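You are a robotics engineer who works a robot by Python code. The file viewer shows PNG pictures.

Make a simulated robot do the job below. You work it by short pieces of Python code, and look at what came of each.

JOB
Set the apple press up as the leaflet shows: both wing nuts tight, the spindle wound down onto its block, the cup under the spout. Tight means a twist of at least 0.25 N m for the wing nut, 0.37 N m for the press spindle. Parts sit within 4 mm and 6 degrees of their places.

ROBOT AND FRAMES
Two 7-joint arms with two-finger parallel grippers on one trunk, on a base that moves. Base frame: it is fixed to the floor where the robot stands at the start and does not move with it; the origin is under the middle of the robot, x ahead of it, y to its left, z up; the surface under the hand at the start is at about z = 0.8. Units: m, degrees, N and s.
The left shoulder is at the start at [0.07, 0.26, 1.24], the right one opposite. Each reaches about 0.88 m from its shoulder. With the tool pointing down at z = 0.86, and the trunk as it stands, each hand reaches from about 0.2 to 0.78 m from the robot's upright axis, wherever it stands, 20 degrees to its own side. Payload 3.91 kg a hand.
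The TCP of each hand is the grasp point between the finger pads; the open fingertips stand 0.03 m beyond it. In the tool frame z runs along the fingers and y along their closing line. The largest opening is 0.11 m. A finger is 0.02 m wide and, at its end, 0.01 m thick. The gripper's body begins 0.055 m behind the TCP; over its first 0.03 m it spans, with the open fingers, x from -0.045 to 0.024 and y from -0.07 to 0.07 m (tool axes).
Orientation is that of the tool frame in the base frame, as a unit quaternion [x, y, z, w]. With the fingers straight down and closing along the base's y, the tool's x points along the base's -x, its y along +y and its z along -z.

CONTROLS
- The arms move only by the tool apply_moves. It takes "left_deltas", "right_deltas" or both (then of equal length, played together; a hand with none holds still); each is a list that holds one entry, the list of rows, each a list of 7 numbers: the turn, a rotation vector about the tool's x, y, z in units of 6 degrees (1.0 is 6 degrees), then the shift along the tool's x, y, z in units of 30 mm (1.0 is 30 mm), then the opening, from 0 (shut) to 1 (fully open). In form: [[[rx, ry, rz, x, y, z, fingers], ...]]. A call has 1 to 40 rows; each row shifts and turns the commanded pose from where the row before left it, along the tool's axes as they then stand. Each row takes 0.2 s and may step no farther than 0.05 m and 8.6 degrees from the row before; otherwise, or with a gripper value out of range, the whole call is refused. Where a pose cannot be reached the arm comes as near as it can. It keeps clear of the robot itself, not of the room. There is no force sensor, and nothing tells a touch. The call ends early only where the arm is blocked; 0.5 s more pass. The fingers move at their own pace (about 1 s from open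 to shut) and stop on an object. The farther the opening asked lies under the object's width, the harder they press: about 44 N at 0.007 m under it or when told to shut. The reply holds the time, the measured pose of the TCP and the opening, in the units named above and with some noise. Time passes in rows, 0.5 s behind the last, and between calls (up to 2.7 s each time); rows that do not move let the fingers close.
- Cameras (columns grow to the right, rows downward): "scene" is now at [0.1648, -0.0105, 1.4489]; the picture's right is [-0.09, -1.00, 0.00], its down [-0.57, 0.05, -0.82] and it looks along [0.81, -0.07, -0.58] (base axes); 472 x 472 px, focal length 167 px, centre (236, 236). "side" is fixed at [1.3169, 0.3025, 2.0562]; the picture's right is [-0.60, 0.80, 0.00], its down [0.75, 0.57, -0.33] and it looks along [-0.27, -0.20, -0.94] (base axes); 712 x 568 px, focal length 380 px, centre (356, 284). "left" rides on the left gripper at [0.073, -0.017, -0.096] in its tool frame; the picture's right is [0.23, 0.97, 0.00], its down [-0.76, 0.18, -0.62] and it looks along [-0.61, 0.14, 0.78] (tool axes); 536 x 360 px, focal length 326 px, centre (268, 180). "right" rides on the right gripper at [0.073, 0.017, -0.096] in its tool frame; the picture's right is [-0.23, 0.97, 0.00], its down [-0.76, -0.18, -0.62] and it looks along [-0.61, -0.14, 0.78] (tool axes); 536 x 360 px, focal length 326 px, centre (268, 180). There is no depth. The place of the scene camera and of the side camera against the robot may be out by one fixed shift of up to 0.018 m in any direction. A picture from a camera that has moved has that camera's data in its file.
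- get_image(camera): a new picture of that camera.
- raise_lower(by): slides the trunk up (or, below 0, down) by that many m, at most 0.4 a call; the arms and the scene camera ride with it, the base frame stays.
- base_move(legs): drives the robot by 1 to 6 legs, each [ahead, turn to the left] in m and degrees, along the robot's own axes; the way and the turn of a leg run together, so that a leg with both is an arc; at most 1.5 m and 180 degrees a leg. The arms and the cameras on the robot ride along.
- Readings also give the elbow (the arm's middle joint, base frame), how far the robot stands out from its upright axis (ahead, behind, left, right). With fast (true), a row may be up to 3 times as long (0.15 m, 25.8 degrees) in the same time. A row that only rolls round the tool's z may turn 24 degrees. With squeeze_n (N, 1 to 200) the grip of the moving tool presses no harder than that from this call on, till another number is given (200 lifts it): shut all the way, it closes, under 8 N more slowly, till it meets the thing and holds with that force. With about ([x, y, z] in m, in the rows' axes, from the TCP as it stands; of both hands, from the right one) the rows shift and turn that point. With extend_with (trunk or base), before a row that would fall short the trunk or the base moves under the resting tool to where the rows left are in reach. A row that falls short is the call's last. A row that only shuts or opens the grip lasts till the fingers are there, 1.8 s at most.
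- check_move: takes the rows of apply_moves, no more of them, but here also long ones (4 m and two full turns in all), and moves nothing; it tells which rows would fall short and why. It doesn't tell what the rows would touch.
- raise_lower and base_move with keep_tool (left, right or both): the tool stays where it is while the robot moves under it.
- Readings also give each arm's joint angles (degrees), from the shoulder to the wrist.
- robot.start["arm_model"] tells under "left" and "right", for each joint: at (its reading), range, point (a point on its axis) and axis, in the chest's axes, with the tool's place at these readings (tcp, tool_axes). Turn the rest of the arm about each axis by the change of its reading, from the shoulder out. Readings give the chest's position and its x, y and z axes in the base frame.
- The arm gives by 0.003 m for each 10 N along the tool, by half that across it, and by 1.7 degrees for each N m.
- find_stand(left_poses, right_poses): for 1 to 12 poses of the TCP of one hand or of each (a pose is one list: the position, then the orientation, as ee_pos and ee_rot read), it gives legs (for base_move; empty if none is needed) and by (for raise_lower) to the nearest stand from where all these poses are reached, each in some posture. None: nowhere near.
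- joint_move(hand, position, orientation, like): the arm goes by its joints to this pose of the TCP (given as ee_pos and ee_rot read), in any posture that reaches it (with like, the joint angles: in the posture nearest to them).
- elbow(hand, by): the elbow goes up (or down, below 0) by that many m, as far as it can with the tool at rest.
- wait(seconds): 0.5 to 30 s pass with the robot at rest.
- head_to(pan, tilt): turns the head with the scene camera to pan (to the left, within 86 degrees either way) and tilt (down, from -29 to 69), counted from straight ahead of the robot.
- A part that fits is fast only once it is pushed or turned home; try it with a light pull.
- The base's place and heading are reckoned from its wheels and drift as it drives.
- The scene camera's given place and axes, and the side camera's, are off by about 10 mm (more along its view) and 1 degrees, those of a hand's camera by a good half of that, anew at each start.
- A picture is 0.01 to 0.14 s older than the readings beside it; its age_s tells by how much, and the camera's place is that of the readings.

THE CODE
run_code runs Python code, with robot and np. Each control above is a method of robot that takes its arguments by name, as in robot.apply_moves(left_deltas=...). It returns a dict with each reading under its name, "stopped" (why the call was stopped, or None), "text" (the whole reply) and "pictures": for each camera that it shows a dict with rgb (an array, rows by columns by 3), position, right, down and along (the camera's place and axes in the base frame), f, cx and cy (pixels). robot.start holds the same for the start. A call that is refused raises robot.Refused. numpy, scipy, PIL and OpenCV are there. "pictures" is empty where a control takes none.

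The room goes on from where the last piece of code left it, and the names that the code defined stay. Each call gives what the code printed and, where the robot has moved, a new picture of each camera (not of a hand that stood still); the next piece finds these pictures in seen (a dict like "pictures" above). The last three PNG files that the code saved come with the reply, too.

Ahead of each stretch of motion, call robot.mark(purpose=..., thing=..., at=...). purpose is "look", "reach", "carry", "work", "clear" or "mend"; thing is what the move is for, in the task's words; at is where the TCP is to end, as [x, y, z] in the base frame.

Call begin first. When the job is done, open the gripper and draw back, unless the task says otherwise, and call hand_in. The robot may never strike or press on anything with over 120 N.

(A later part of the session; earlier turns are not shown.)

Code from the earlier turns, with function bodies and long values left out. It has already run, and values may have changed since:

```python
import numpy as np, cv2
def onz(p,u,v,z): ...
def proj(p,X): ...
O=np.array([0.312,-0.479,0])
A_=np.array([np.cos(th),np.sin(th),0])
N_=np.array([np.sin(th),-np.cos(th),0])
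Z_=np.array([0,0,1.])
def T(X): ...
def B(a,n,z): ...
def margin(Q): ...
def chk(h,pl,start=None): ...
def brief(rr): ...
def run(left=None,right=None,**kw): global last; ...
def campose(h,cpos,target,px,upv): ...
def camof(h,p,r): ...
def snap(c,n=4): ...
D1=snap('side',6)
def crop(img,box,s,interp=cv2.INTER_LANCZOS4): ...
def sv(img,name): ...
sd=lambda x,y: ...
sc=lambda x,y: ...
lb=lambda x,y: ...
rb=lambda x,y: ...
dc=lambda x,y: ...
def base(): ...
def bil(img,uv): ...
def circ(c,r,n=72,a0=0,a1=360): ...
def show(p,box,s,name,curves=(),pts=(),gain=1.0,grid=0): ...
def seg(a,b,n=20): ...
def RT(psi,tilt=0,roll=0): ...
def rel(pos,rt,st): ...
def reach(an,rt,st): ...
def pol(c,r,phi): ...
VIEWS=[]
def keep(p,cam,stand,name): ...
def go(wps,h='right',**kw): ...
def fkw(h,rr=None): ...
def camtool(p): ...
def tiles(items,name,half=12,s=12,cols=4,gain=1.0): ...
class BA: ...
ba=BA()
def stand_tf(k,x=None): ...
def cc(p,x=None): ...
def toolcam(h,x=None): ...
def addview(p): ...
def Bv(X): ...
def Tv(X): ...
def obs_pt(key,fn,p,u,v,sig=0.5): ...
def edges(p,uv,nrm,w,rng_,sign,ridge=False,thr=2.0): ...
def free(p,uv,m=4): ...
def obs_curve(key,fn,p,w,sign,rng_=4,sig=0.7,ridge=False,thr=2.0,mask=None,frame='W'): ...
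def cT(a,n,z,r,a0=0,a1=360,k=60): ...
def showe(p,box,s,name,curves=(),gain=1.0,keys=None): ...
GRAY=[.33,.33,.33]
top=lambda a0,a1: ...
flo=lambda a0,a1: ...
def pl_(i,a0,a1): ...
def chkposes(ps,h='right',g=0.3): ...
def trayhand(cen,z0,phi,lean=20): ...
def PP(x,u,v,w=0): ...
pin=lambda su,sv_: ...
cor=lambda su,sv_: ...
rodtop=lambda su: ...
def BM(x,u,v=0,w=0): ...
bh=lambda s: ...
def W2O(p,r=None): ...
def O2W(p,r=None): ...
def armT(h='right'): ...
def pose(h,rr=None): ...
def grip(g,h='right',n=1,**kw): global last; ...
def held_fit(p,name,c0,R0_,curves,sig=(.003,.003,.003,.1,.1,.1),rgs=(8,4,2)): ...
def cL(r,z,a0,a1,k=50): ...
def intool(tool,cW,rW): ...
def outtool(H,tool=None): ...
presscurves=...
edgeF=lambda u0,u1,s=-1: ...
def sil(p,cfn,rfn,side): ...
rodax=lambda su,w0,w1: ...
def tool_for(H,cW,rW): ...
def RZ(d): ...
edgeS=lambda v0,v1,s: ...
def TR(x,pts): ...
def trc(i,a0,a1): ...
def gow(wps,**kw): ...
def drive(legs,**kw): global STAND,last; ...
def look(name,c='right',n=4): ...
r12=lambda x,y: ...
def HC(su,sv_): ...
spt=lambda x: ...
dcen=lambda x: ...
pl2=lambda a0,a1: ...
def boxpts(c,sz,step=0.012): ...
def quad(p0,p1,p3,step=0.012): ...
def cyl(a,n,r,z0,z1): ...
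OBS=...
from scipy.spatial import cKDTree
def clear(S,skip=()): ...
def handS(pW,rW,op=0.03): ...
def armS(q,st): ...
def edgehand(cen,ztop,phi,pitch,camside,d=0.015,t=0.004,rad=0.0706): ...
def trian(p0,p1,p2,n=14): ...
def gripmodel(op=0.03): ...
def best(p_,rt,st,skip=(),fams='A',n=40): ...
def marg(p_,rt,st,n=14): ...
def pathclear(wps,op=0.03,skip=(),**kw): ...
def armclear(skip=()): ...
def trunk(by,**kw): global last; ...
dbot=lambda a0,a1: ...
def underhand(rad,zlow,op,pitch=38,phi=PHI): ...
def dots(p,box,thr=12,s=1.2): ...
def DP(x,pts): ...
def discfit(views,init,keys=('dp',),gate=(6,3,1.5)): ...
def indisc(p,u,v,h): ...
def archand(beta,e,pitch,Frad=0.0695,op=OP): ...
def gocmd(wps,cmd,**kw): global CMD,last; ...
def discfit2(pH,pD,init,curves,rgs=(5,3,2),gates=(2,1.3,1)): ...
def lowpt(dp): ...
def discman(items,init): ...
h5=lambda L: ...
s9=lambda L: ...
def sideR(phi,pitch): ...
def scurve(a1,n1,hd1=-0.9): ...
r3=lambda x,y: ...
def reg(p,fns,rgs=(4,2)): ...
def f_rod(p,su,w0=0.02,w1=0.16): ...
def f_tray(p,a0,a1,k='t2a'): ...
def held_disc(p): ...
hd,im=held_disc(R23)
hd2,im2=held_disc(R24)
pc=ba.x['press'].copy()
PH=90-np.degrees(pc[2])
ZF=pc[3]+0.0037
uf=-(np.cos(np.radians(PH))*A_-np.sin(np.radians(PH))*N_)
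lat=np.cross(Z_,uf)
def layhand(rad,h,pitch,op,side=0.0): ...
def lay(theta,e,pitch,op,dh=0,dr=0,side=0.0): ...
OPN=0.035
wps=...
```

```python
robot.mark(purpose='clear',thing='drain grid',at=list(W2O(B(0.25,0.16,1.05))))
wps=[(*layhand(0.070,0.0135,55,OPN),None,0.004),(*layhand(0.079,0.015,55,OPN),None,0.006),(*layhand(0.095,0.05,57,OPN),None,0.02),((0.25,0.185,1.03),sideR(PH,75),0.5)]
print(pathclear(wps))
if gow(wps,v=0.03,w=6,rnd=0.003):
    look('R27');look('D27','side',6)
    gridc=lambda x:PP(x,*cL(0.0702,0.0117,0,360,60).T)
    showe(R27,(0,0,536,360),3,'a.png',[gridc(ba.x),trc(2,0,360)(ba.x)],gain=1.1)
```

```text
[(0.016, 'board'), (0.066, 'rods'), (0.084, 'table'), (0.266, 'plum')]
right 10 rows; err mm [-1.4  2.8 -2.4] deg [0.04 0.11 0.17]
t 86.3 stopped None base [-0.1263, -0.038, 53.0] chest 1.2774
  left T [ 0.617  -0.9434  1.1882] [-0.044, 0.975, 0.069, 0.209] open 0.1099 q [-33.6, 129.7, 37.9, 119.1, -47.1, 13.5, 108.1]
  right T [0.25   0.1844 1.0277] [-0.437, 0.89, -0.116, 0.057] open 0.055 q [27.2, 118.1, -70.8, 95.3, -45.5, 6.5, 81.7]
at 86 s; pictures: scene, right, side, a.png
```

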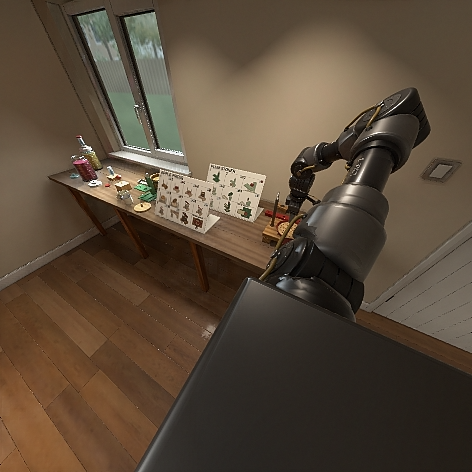

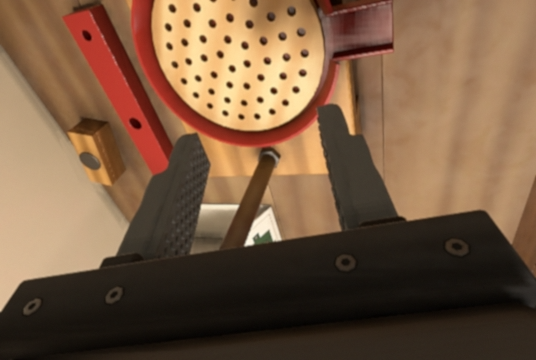

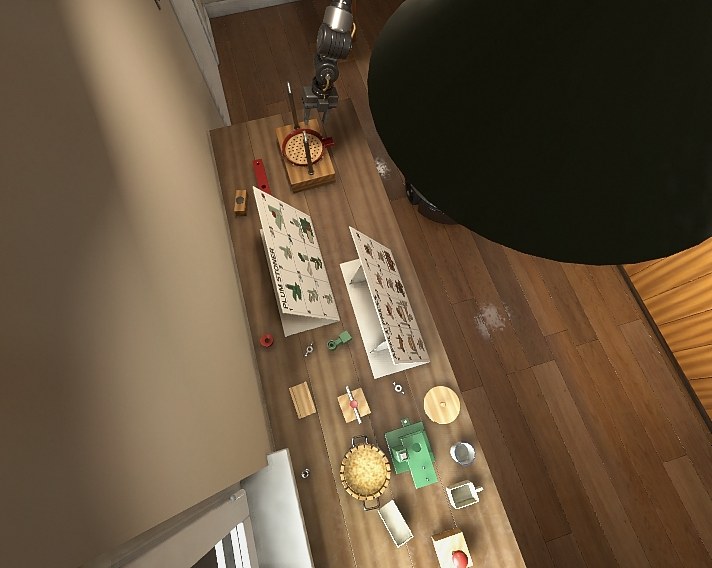

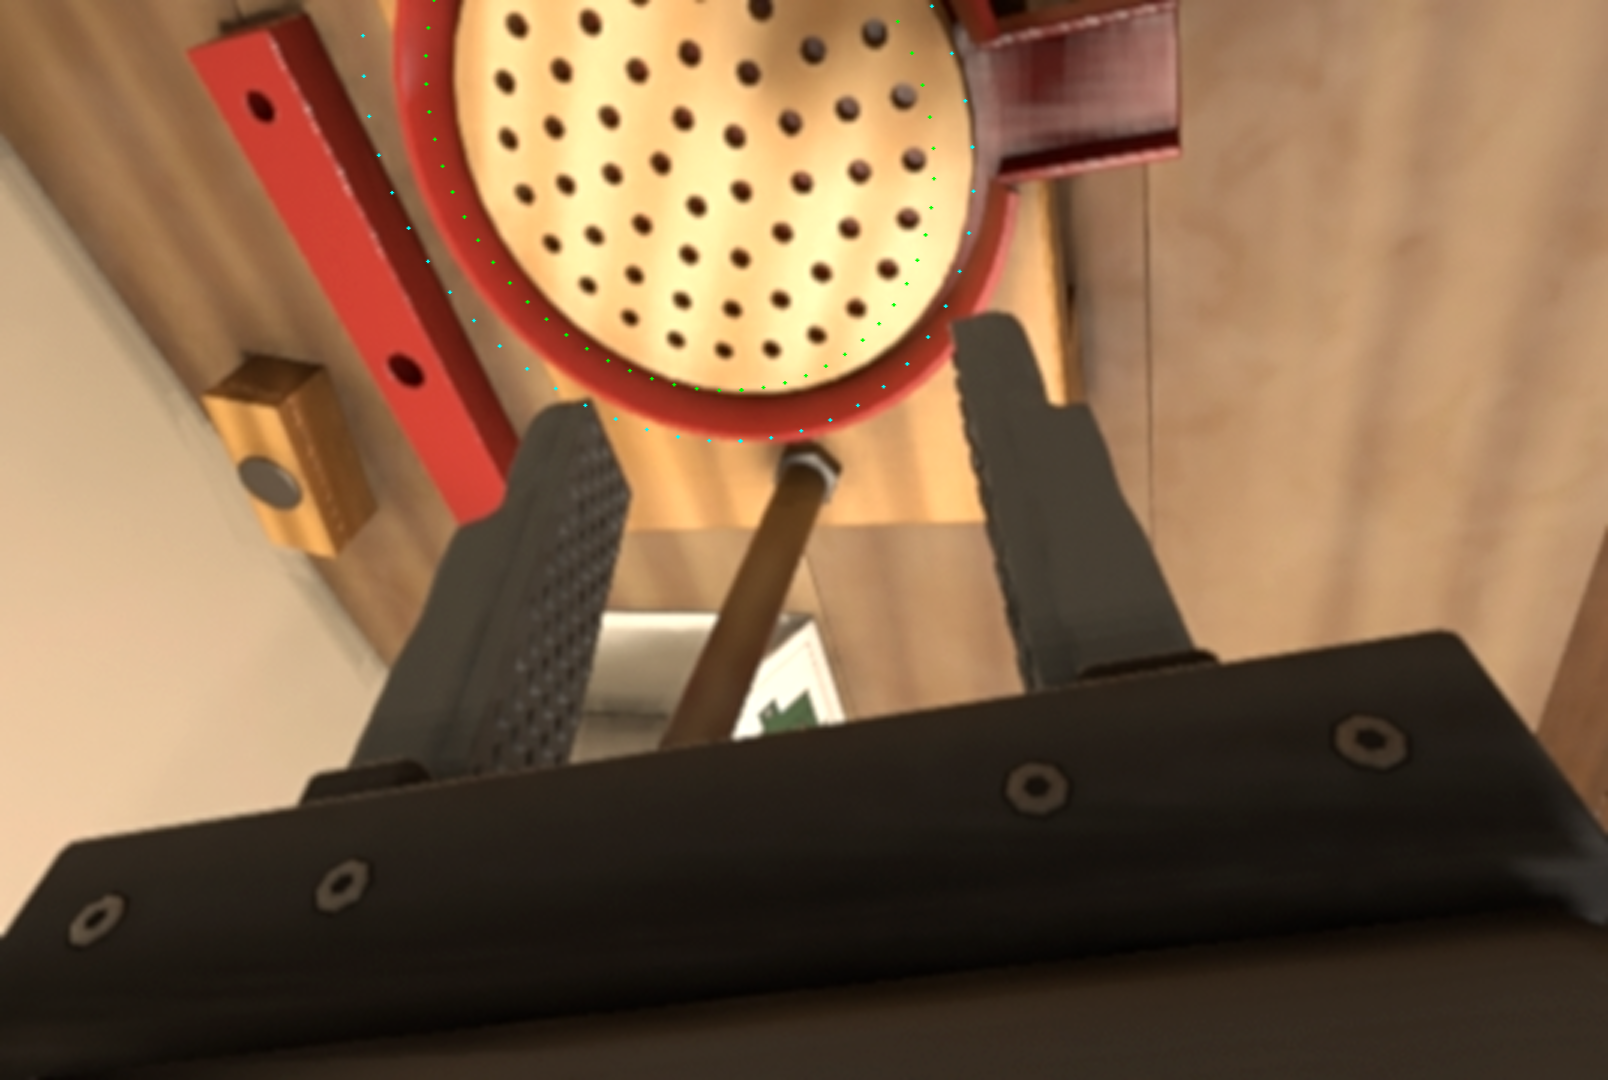

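```python
PRESS0=ba.x['press'].copy()
def newpress():
    """the press has moved: forget what was seen of it"""
    for k in list(ba.obs):
        if k.startswith(('pin','c-','c+','rt','rb','rod','bfront','bs','t2','sp1','sp-1','grid','bk')): ba.obs.pop(k)
    ba.add('press',ba.x['press'].copy(),[.02,.02,.1,.0005]);ba.add('tray2',ba.x['tray2'].copy(),[.002,.002,.05])
# keep what this stand's earlier views said about the stand itself
ba.add('st4',ba.x['st4'].copy(),[.0015,.0006,.0015])
newpress()
obs_pt('bh-',bh(-1),R27,*r3(260,106));obs_pt('bh0',bh(0),R27,*r3(405,370));obs_pt('lfc','lfc',R27,*r3(815,614),1)
reg(R27,[lambda rg:obs_curve('pk0',pl_(0,0.27,0.45),R27,GRAY,1,rg,ridge=True,thr=0.6)],rgs=(3,2))
ba.x['press'][1]-=0.009
ba.add('grid',[0,0,0.0117],[.005,.005,.003]);gridc=lambda a0=0,a1=360:(lambda x:PP(x,*(cL(0.0702,x['grid'][2],a0,a1,60)+[*x['grid'][:2],0]).T))
for rg in(6,3,2):
    f_rod(R27,1,0.02,0.09)(rg);f_tray(R27,-60,110)(rg);obs_curve('grid',gridc(-100,110),R27,[0,1,0],0,rg)
    obs_curve('bs+',edgeS(-0.065,-0.02,1),R27,[1,0,-1],0,rg);obs_curve('bs+b',edgeS(0.02,0.06,1),R27,[1,0,-1],0,rg)
    obs_curve('bfront',edgeF(0.03,0.08),R27,[1,0,-1],0,rg) if rg<4 else None
    ks=[k for k in ba.obs if k.endswith('@R27')];ba.solve(['press','tray2','grid'],ks,verbose=rg==2)
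ba.p('press','tray2','grid');print('moved',ba.x['press']-PRESS0)
for s_,uv in((1,r3(1181,156)),(-1,r3(1176,3))): print('spout',T(onz(cc(R27),*uv,0.8671+0.013)),TR(ba.x,np.array([[s_*0.0158,-0.1173,0.013]]))[0])
showe(R27,(60,0,460,200),4,'a.png',[gridc()(ba.x),trc(2,0,360)(ba.x)]+presscurves(ba.x),gain=1.0)
showe(D27,(265,75,345,200),8,'b.png',[gridc()(ba.x),trc(2,0,360)(ba.x)]+presscurves(ba.x));
```

```text
{'bh-@R27': 1.0, 'bh0@R27': 0.3, 'lfc@R27': 1.9, 'pk0@R27': 0.6}
st4 [-0.0049  0.0014  0.0086] +- [0.001  0.0004 0.001 ]
vR27 [-0.0003 -0.0002  0.0001  0.0002 -0.0009  0.0005] +- [0.0003 0.0004 0.0003 0.0009 0.0008 0.0009]
rms {'bh-@R27': 1.0, 'bh0@R27': 0.3, 'lfc@R27': 1.9, 'pk0@R27': 0.6, 'rod1-1@R27': 0.4, 'rod11@R27': 0.1, 't2a@R27': 0.1, 'grid@R27': 0.1, 'bs+@R27': 0.2, 'bs+b@R27': 0.6, 'bfront@R27': 0.4}
press [0.2475 0.247  0.0172 0.868 ] +- [0.0004 0.0003 0.0034 0.0004]
tray2 [ 0.0003  0.0006 -0.0003] +- [0.0003 0.0005 0.0498]
grid [0.0013 0.0019 0.0115] +- [0.0008 0.0005 0.001 ]
moved [ 0.0004 -0.0099  0.0011  0.001 ]
spout [0.2647 0.1319 0.8801] [0.2655 0.1306 0.881 ]
spout [0.2322 0.1325 0.8801] [0.2339 0.1301 0.881 ]
at 86 s; pictures: a.png, b.png
```

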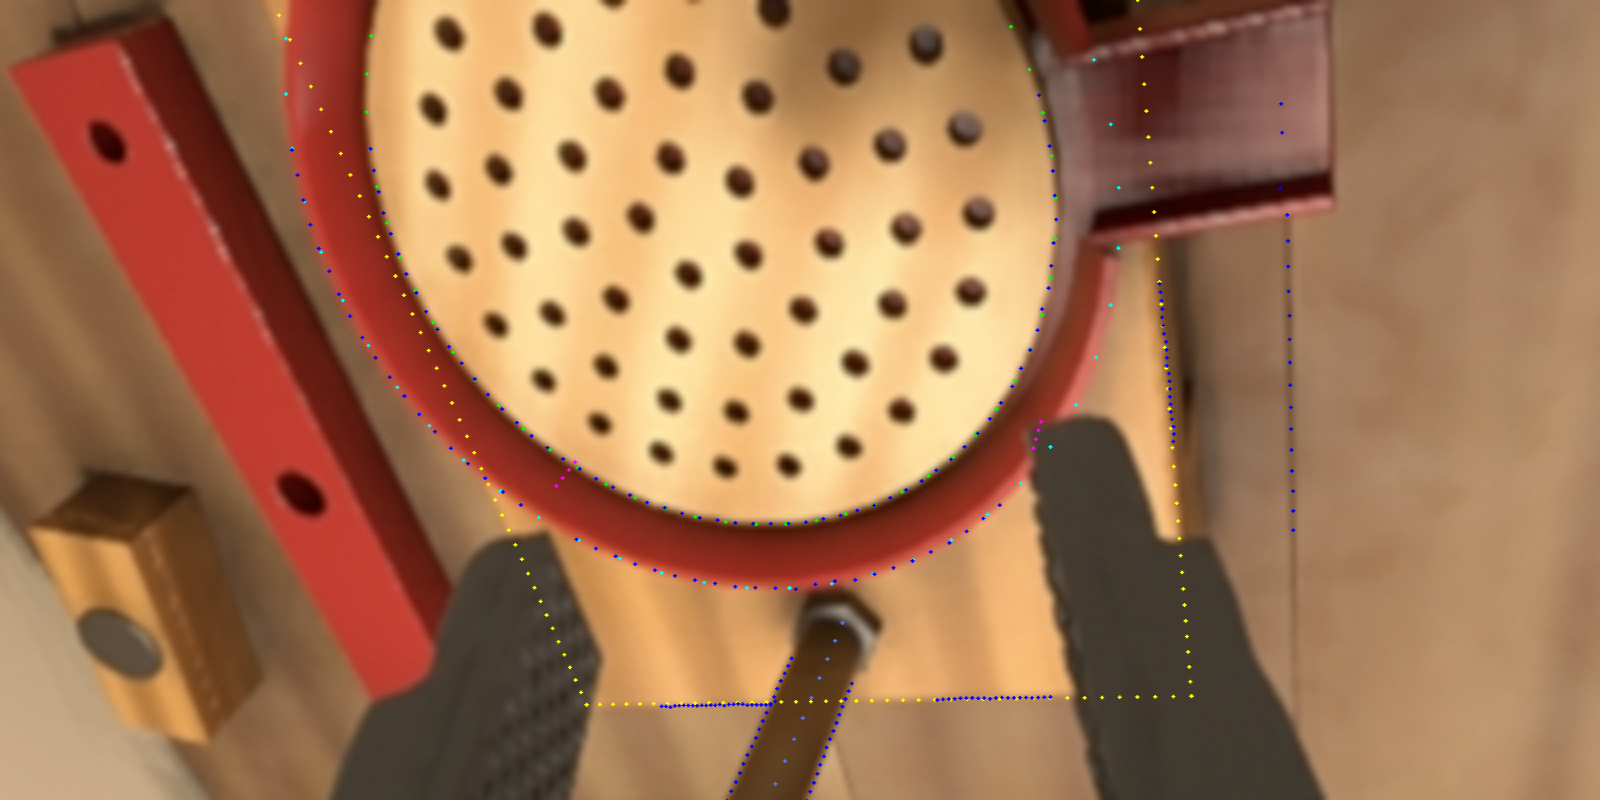

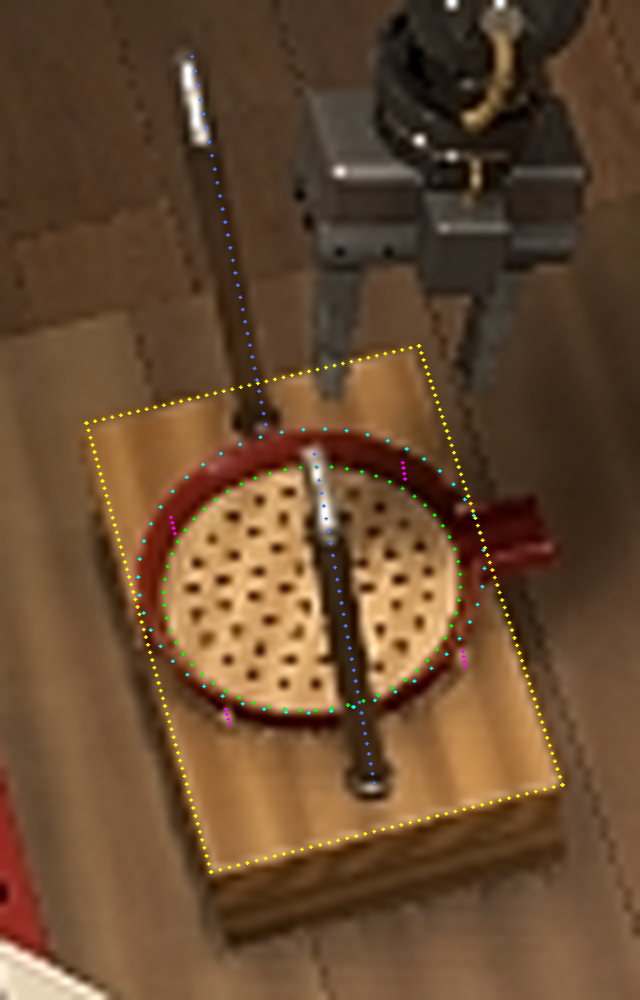

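```python
def updobs():
    OBS['rods']=np.vstack([cyl(*PP(ba.x,s*0.1083,0)[:2],0.008,0.867,1.083) for s in(-1,1)]);OBS['board']=boxpts([*ba.x['press'][:2],0.835],[0.27,0.17,0.064])
updobs()
print([marg(B(*p),RT(ps),st)[0].round() for p,ps,st in(((1.31,0.355,0.925),90,(1.01,-0.35,-0.9,1.32)),((1.31,0.355,1.235),90,(1.01,-0.35,-0.9,1.32)),((0.247,0.312,1.235),180,(0.1,-0.365,-0.9,1.32)),((0.247,0.312,1.0),180,(0.1,-0.365,-0.9,1.32)))])
robot.mark(purpose='reach',thing='basket',at=list(B(1.31,0.355,0.93)))
wps=[((0.28,0.16,1.09),RT(35),0.4),((0.375,0.145,1.11),RT(90),0.3)]
print(pathclear(wps))
if gow(wps,v=0.035,w=8):
    trunk(0.04)
    legs=scurve(1.01,-0.35);print(legs);drive(legs);armclear()
    look('R28');show(R28,(0,0,536,360),3,'a.png')
```

```text
[np.float64(21.0), np.float64(19.0), np.float64(11.0), np.float64(33.0)]
[(0.058, 'rods'), (0.129, 'board'), (0.197, 'table'), (0.277, 'plum')]
right 14 rows; err mm [ 0.   1.7 -0.2] deg [-0.19 -0.1   0.29]
t 90.1 stopped None base [-0.1263, -0.038, 53.0] chest 1.2774
  left T [ 0.6174 -0.9436  1.1879] [-0.045, 0.974, 0.069, 0.21] open 0.1099 q [-33.6, 129.7, 37.9, 119.1, -47.1, 13.5, 108.1]
  right T [0.3746 0.1464 1.1098] [0.949, -0.314, 0.001, 0.002] open 0.0332 q [-9.8, 126.0, -40.4, 84.6, -40.2, 39.4, 2.2]
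chest 1.3192 None [0.3751 0.1453 1.1495]
[[0.4843, -31.31], [0.4843, 30.51]]
stand 5 at [ 1.0222 -0.3388] heading -1.4 stopped None t 97.1
elbow [1.1408 0.2424 1.5182] wrist [1.2931 0.426  1.3402] arm [(0.155, 'wall'), (0.307, 'apple')] hand [(0.089, 'wall'), (0.211, 'basket'), (0.211, 'stoner')]
at 97 s; pictures: scene, right, left, side, a.png
```

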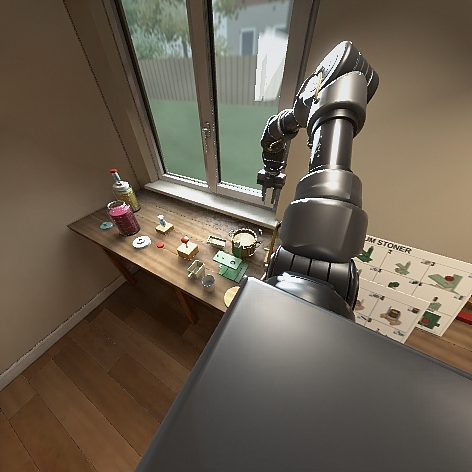

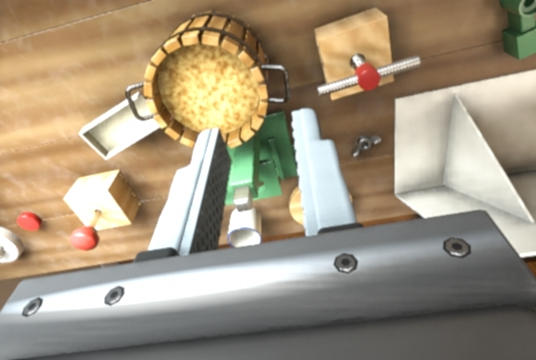

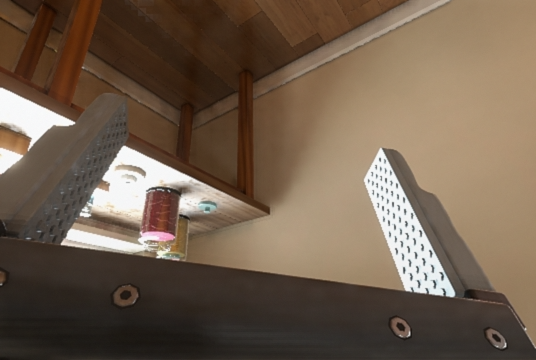

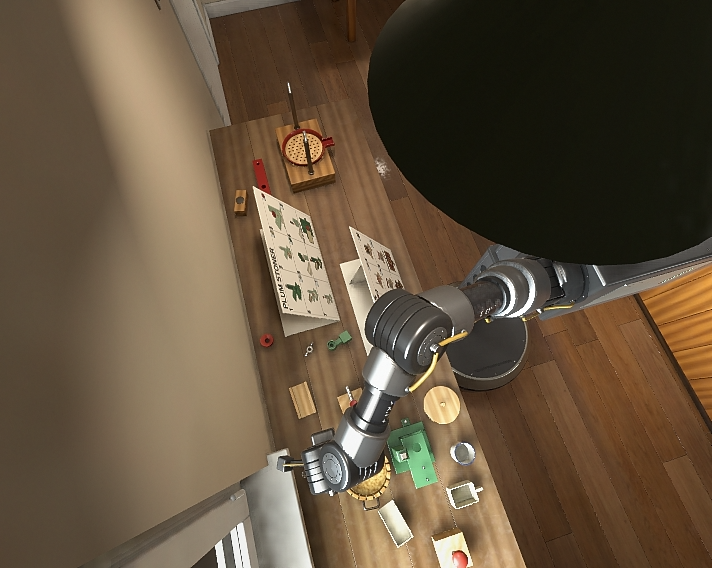

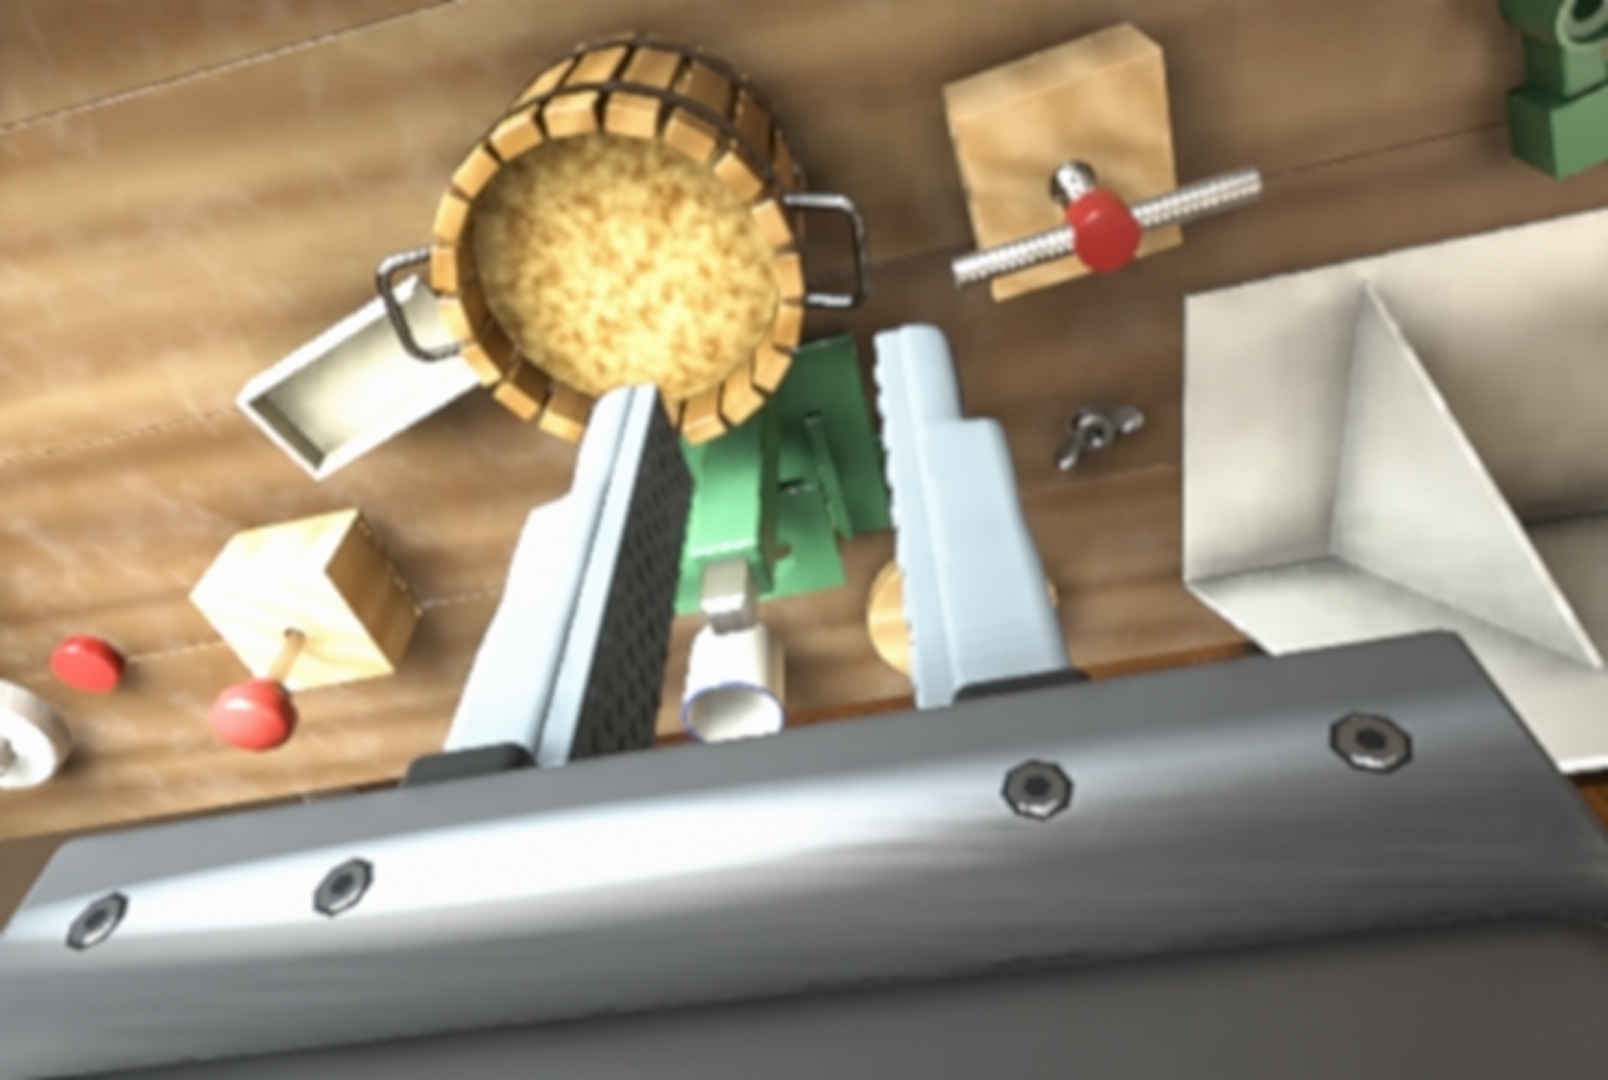

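```python
for (su,sv_),u in(((1,1),(950,124)),((-1,1),(1163,47)),((-1,-1),(1183,243)),((1,-1),(996,302))): obs_pt(f'hc{su}{sv_}',HC(su,sv_),R28,*r3(*u),0.7)
obs_pt('spt',spt,R28,*r3(1106,238),0.8);obs_pt('lfb','lfb',R28,*r3(1186,296));obs_pt('wn2','wn2',R28,*r3(1094,433),0.8)
reg(R28,[lambda rg:obs_curve('pk2',pl2(1.50,1.70),R28,GRAY,0,rg,ridge=True,thr=0.6),lambda rg:obs_curve('pk1',pl_(1,1.02,1.11),R28,GRAY,1,rg,ridge=True,thr=0.6)],rgs=(3,2))
ba.add('bk',[1.375,0.36,0.912,0.069,0.06,0.892,0.0],[.02,.02,.02,.005,.005,.02,.3]);ba.add('bkh',[0.092,0.895,0.018],[.01,.02,.005])
def obs_on(key,fn,p,pts,sig=0.6):
    pts=np.array(pts,float)
    def f(x):
        c_=proj(cc(p,x),Bv(fn(x)));dd,i=cKDTree(c_).query(pts);tg=np.gradient(c_,axis=0)[i];tg/=np.linalg.norm(tg,axis=1,keepdims=True)
        return (tg[:,0]*(pts-c_[i])[:,1]-tg[:,1]*(pts-c_[i])[:,0])/sig
    ba.obs[f'{key}@{p["name"]}']=f
bko=lambda x:cT(*x['bk'][:4],0,360,721);bki=lambda x:cT(*x['bk'][:3],x['bk'][4],0,360,721);bkp=lambda x:cT(*x['bk'][:2],x['bk'][5],x['bk'][4],0,360,721)
bkb=lambda x:cT(*x['bk'][:2],x['zt'][0],x['bk'][3],0,360,721)
def bkhp(s,t=0): 
    def f(x):
        ph=x['bk'][6];r=s*x['bkh'][0];l=t*x['bkh'][2];return np.array([x['bk'][0]+r*np.cos(ph)-l*np.sin(ph),x['bk'][1]-r*np.sin(ph)-l*np.cos(ph),x['bkh'][1]])
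    return f
sv(crop(R28['rgb'],(115,0,300,160),8,cv2.INTER_CUBIC),'a.png');sv(crop(R12['rgb'],(300,145,420,245),10,cv2.INTER_CUBIC),'b.png');sv(crop(D1['rgb'],(330,428,402,518),12,cv2.INTER_CUBIC),'c.png')
```

```text
{'hc11@R28': 2.4, 'hc-11@R28': 0.6, 'hc-1-1@R28': 0.8, 'hc1-1@R28': 1.2, 'spt@R28': 0.1, 'lfb@R28': 0.0, 'wn2@R28': 0.7, 'pk2@R28': 0.8, 'pk1@R28': 0.5}
st5 [-0.0077 -0.0107  0.0065] +- [0.0011 0.0008 0.0013]
vR28 [ 0.     -0.0001  0.0001 -0.      0.0001  0.0001] +- [0.0004 0.0004 0.0004 0.001  0.001  0.001 ]
at 97 s; pictures: a.png, b.png, c.png
```

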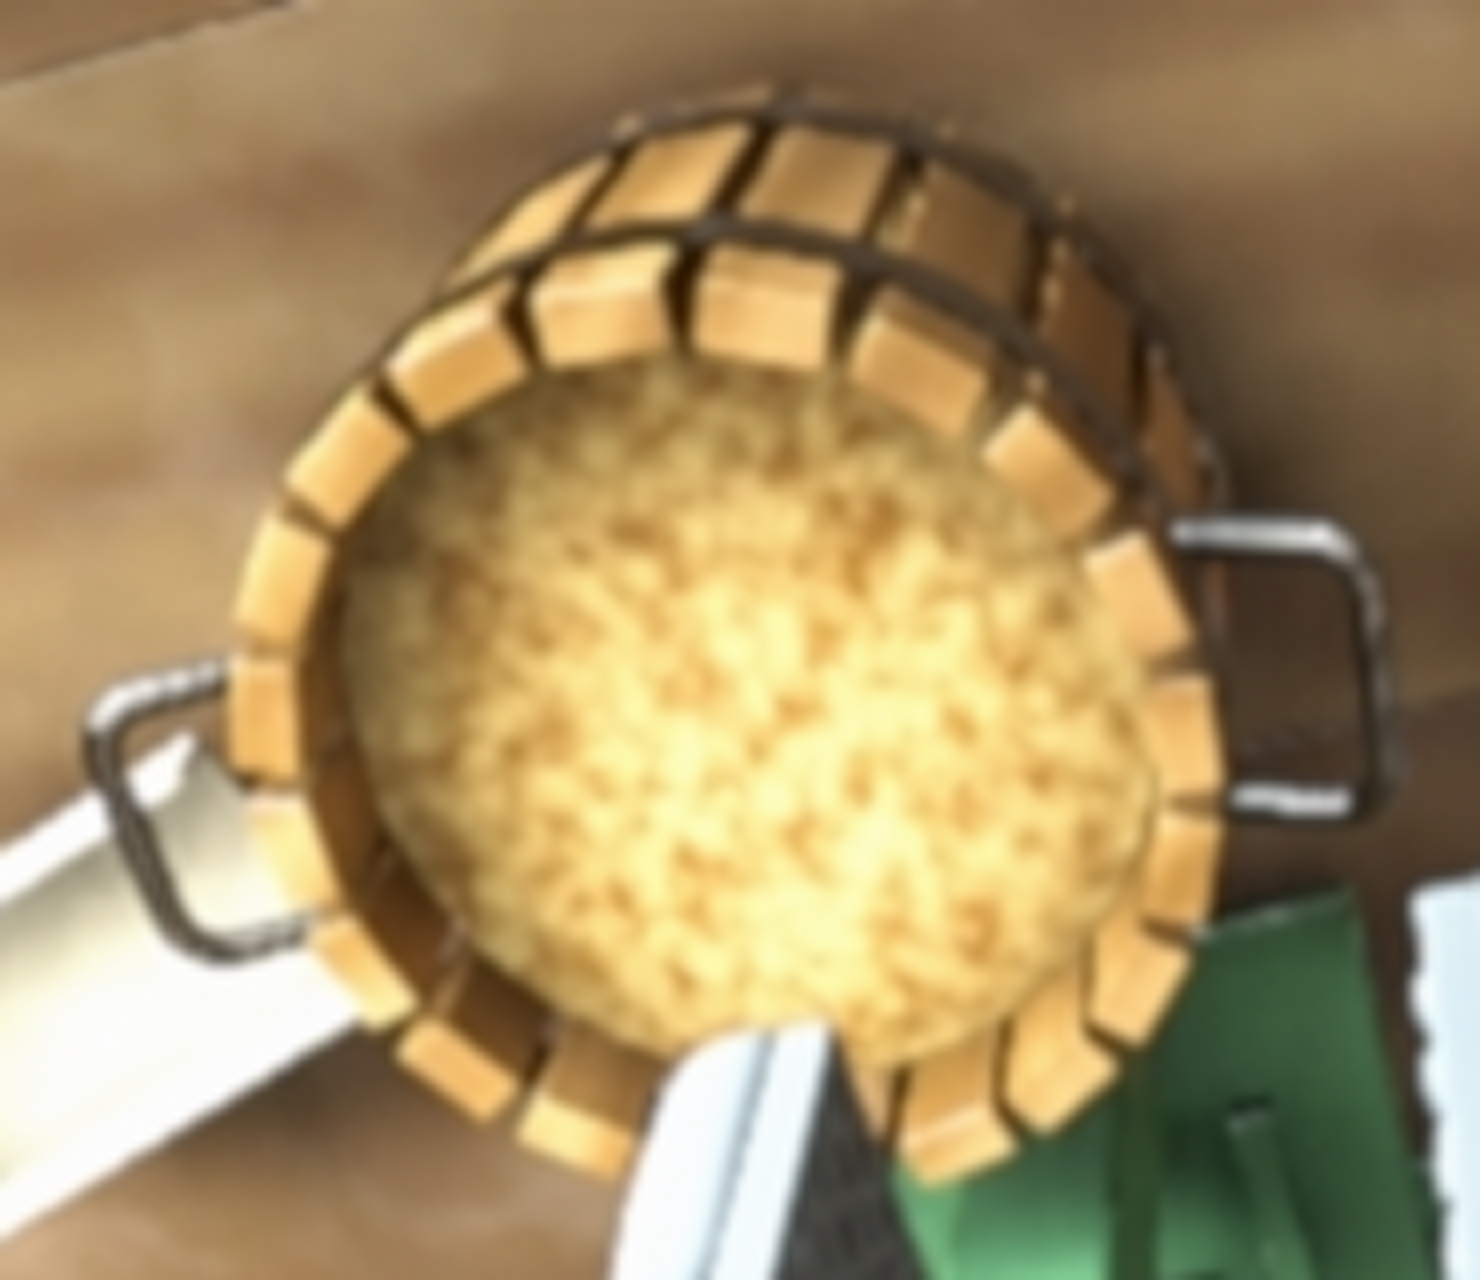

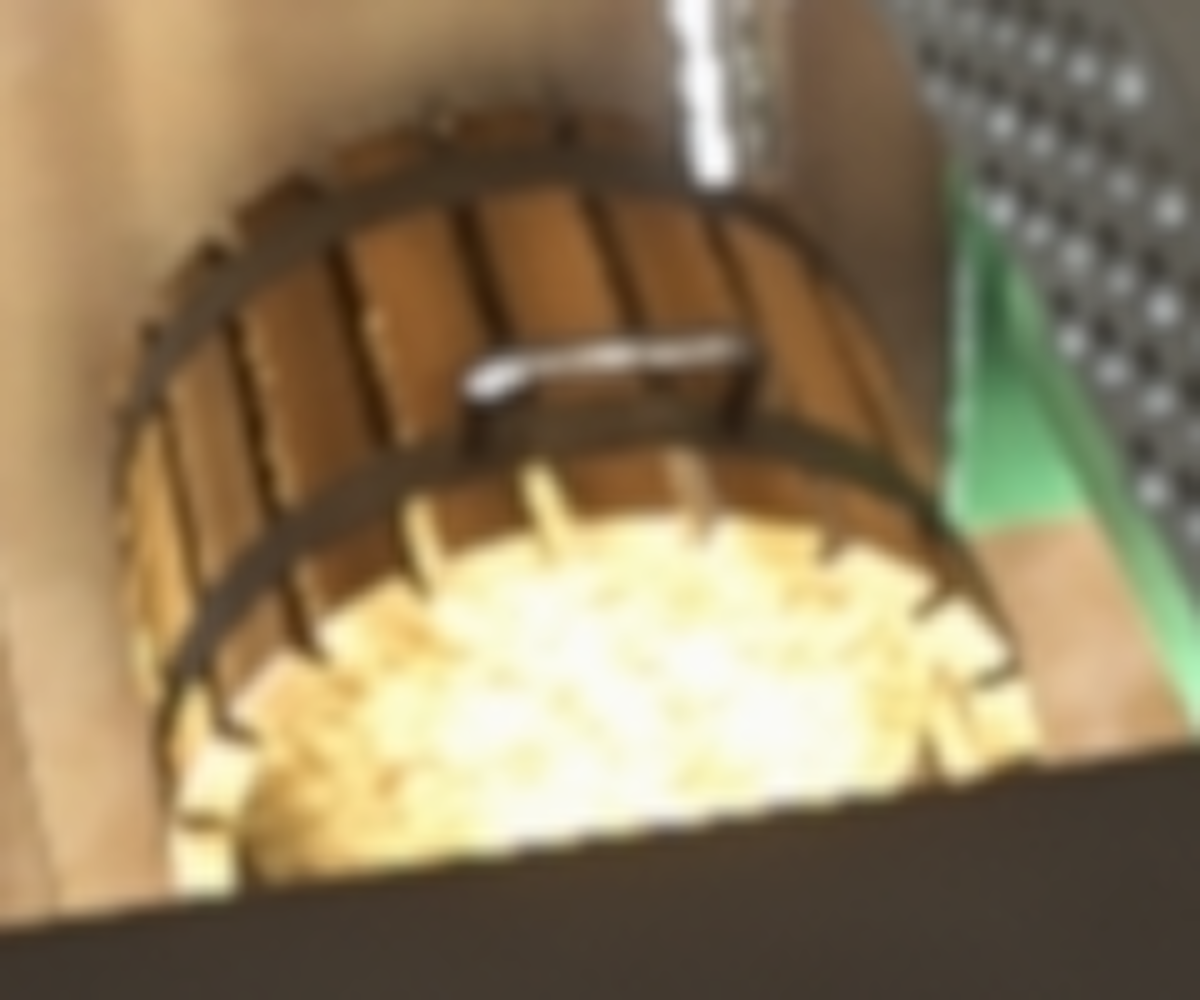

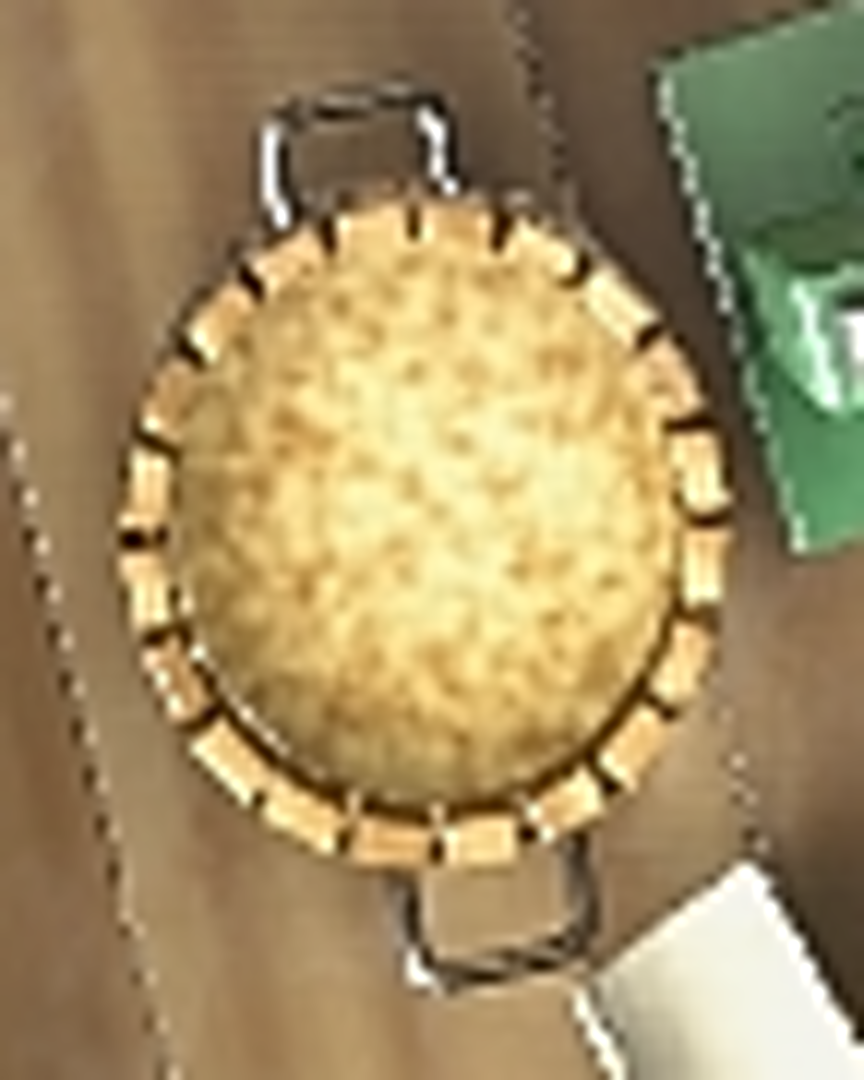

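```python
a8=lambda L:np.array(L,float)/8+[115,0];b10=lambda L:np.array(L,float)/10+[300,145];c12=lambda L:np.array(L,float)/12+[330,428]
obs_on('bko',bko,R28,a8([(325,432),(253,560),(228,715),(270,870),(340,985),(440,1088),(570,1160),(975,1168),(1085,1100),(1165,1003),(1215,880),(1220,740),(1170,585),(1075,448),(935,342),(770,287),(595,290),(445,340)]))
obs_on('bki',bki,R28,a8([(610,350),(757,360),(470,400),(372,485),(315,595),(297,718),(322,845),(382,960),(475,1055),(905,405),(1025,490),(1112,610)]))
obs_on('bkp',bkp,R28,a8([(342,640),(365,780),(420,895),(500,980),(620,1042),(950,1055),(1060,980),(1130,880)]))
obs_on('bko',bko,D1,c12([(375,202),(460,203),(545,232),(630,290),(695,375),(728,470),(728,565),(705,665),(655,755),(575,828),(480,865),(390,865),(295,845),(215,780),(152,690),(122,590),(127,485),(158,385),(205,305),(280,238)]))
obs_on('bko',bko,R12,b10([(175,860),(195,765),(260,675),(365,595),(480,540),(630,514),(770,522),(890,555),(980,622),(1025,710)]))
obs_on('bkb',bkb,R12,b10([(265,195),(370,140),(490,108),(180,270)]),1.0);obs_on('bkb',bkb,R28,a8([(700,98),(860,100)]),1.0)
obs_pt('bkh-',bkhp(-1),R28,*a8((1381,672)),0.8);obs_pt('bkh+',bkhp(1),R28,*a8((137,838)),0.8);obs_pt('bkh-',bkhp(-1),D1,*c12((348,103)),0.6);obs_pt('bkh+',bkhp(1),D1,*c12((508,962)),0.6);obs_pt('bkh-',bkhp(-1),R12,*b10((610,360)),1)
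ks=[k for k in ba.obs if k.startswith('bk') or k.endswith(('@R28','@R12','@R13','@R14','@D1'))]
ba.solve(['bk','bkh','st5','st3','hold','sptop','wn2','lfb','cam_side','disc','pk2','vR28','vR12'],ks,verbose=False)
print({k:round(float(np.sqrt(np.mean(np.square(ba.obs[k](ba.x))))),1) for k in ks if k.startswith('bk') or 'R28' in k})
ba.p('bk','bkh','st5','st3','hold','sptop','wn2','cam_side');print(np.degrees(ba.x['bk'][6]))
showe(R28,(115,0,300,160),8,'a.png',[bko(ba.x)[::8],bki(ba.x)[::8],bkp(ba.x)[::8],bkb(ba.x)[::8],np.array([bkhp(s,t)(ba.x) for s in(-1,1) for t in(-1,0,1)])]);
```

```text
{'hc11@R28': 1.4, 'hc-11@R28': 0.6, 'hc-1-1@R28': 0.2, 'hc1-1@R28': 0.3, 'spt@R28': 0.3, 'lfb@R28': 0.0, 'wn2@R28': 0.4, 'pk2@R28': 0.8, 'pk1@R28': 0.5, 'bko@R28': 0.7, 'bki@R28': 0.5, 'bkp@R28': 0.7, 'bko@D1': 0.5, 'bko@R12': 0.9, 'bkb@R12': 1.0, 'bkb@R28': 0.6, 'bkh-@R28': 0.4, 'bkh+@R28': 0.7, 'bkh-@D1': 0.2, 'bkh+@D1': 0.5, 'bkh-@R12': 1.2}
bk [ 1.3676  0.3657  0.9082  0.0689  0.0604  0.8856 -0.1084] +- [0.004  0.0004 0.0009 0.0002 0.0003 0.0013 0.0062]
bkh [0.0918 0.8964 0.018 ] +- [0.0006 0.0015 0.005 ]
st5 [-0.0091 -0.0105  0.0062] +- [0.004  0.0008 0.0013]
st3 [-0.0059 -0.0024 -0.002 ] +- [0.0039 0.0004 0.0017]
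hold [ 1.1888  0.3431 -0.0827  0.8486  0.0403] +- [0.0038 0.0004 0.0054 0.0012 0.0002]
sptop [0.9072] +- [0.0013]
wn2 [1.1812 0.1933 0.8101] +- [0.0038 0.0013 0.0024]
cam_side [-0.0017  0.0014 -0.0078  0.0022  0.0031  0.0128] +- [0.0091 0.0098 0.0045 0.0062 0.0068 0.0034]
-6.209704384212206
at 97 s; pictures: a.png
```

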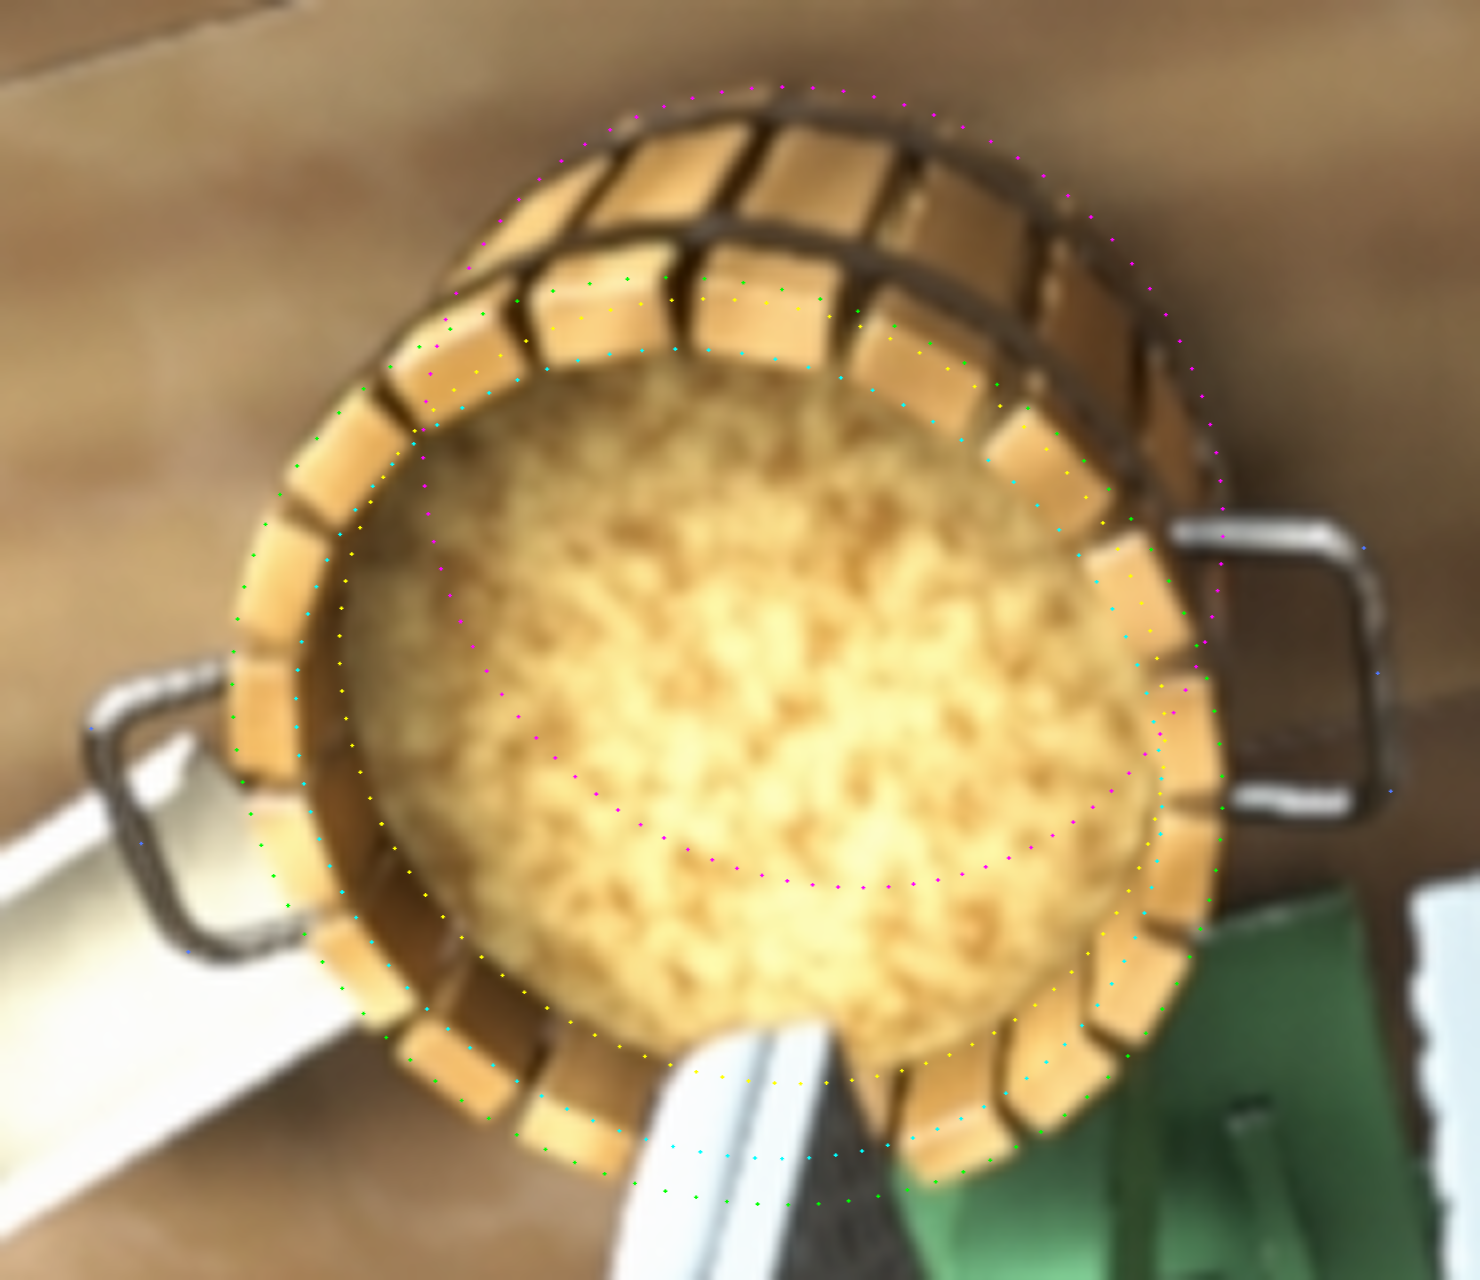

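```python
def bkhand(dz=0):
    b=ba.x['bk'];ph=180+np.degrees(b[6]);return (*pol(b,(b[3]+b[4])/2,ph),b[5]+0.002+0.03+dz),RT(ph-90)
wps=[(*bkhand(0.035),0.2)];print(pathclear(wps,skip=('basket',)))
if gow(wps,v=0.035):
    look('R29');showe(R29,(0,0,536,360),3,'a.png',[bko(ba.x)[::8],bki(ba.x)[::8],bkp(ba.x)[::8],bkb(ba.x)[::8],np.array([bkhp(s,t)(ba.x) for s in(-1,1) for t in(-1,0,1)])])
    print(wps[0][0],T(O2W(camtool(R29)[0])))
```

```text
[(0.038, 'holder'), (0.058, 'stoner'), (0.096, 'wall'), (0.124, 'table')]
right 8 rows; err mm [-0.3 -2.4  0.6] deg [-0.15  0.03  0.05]
t 99.2 stopped None base [0.6527, 0.5427, 51.7] chest 1.3195
  left T [ 1.5535 -0.6493  1.227 ] [-0.035, 0.975, 0.068, 0.211] open 0.1099 q [-33.7, 129.7, 37.7, 119.2, -46.9, 13.3, 108.1]
  right T [1.3062 0.371  0.9525] [0.931, -0.366, 0.0, 0.001] open 0.0219 q [-32.1, 107.1, -19.2, 90.6, -37.6, 13.9, 14.2]
(np.float64(1.3033506364808056), np.float64(0.3587193708585052), np.float64(0.9525889280818627)) [1.3023 0.3598 0.9522]
at 99 s; pictures: scene, right, side, a.png
```

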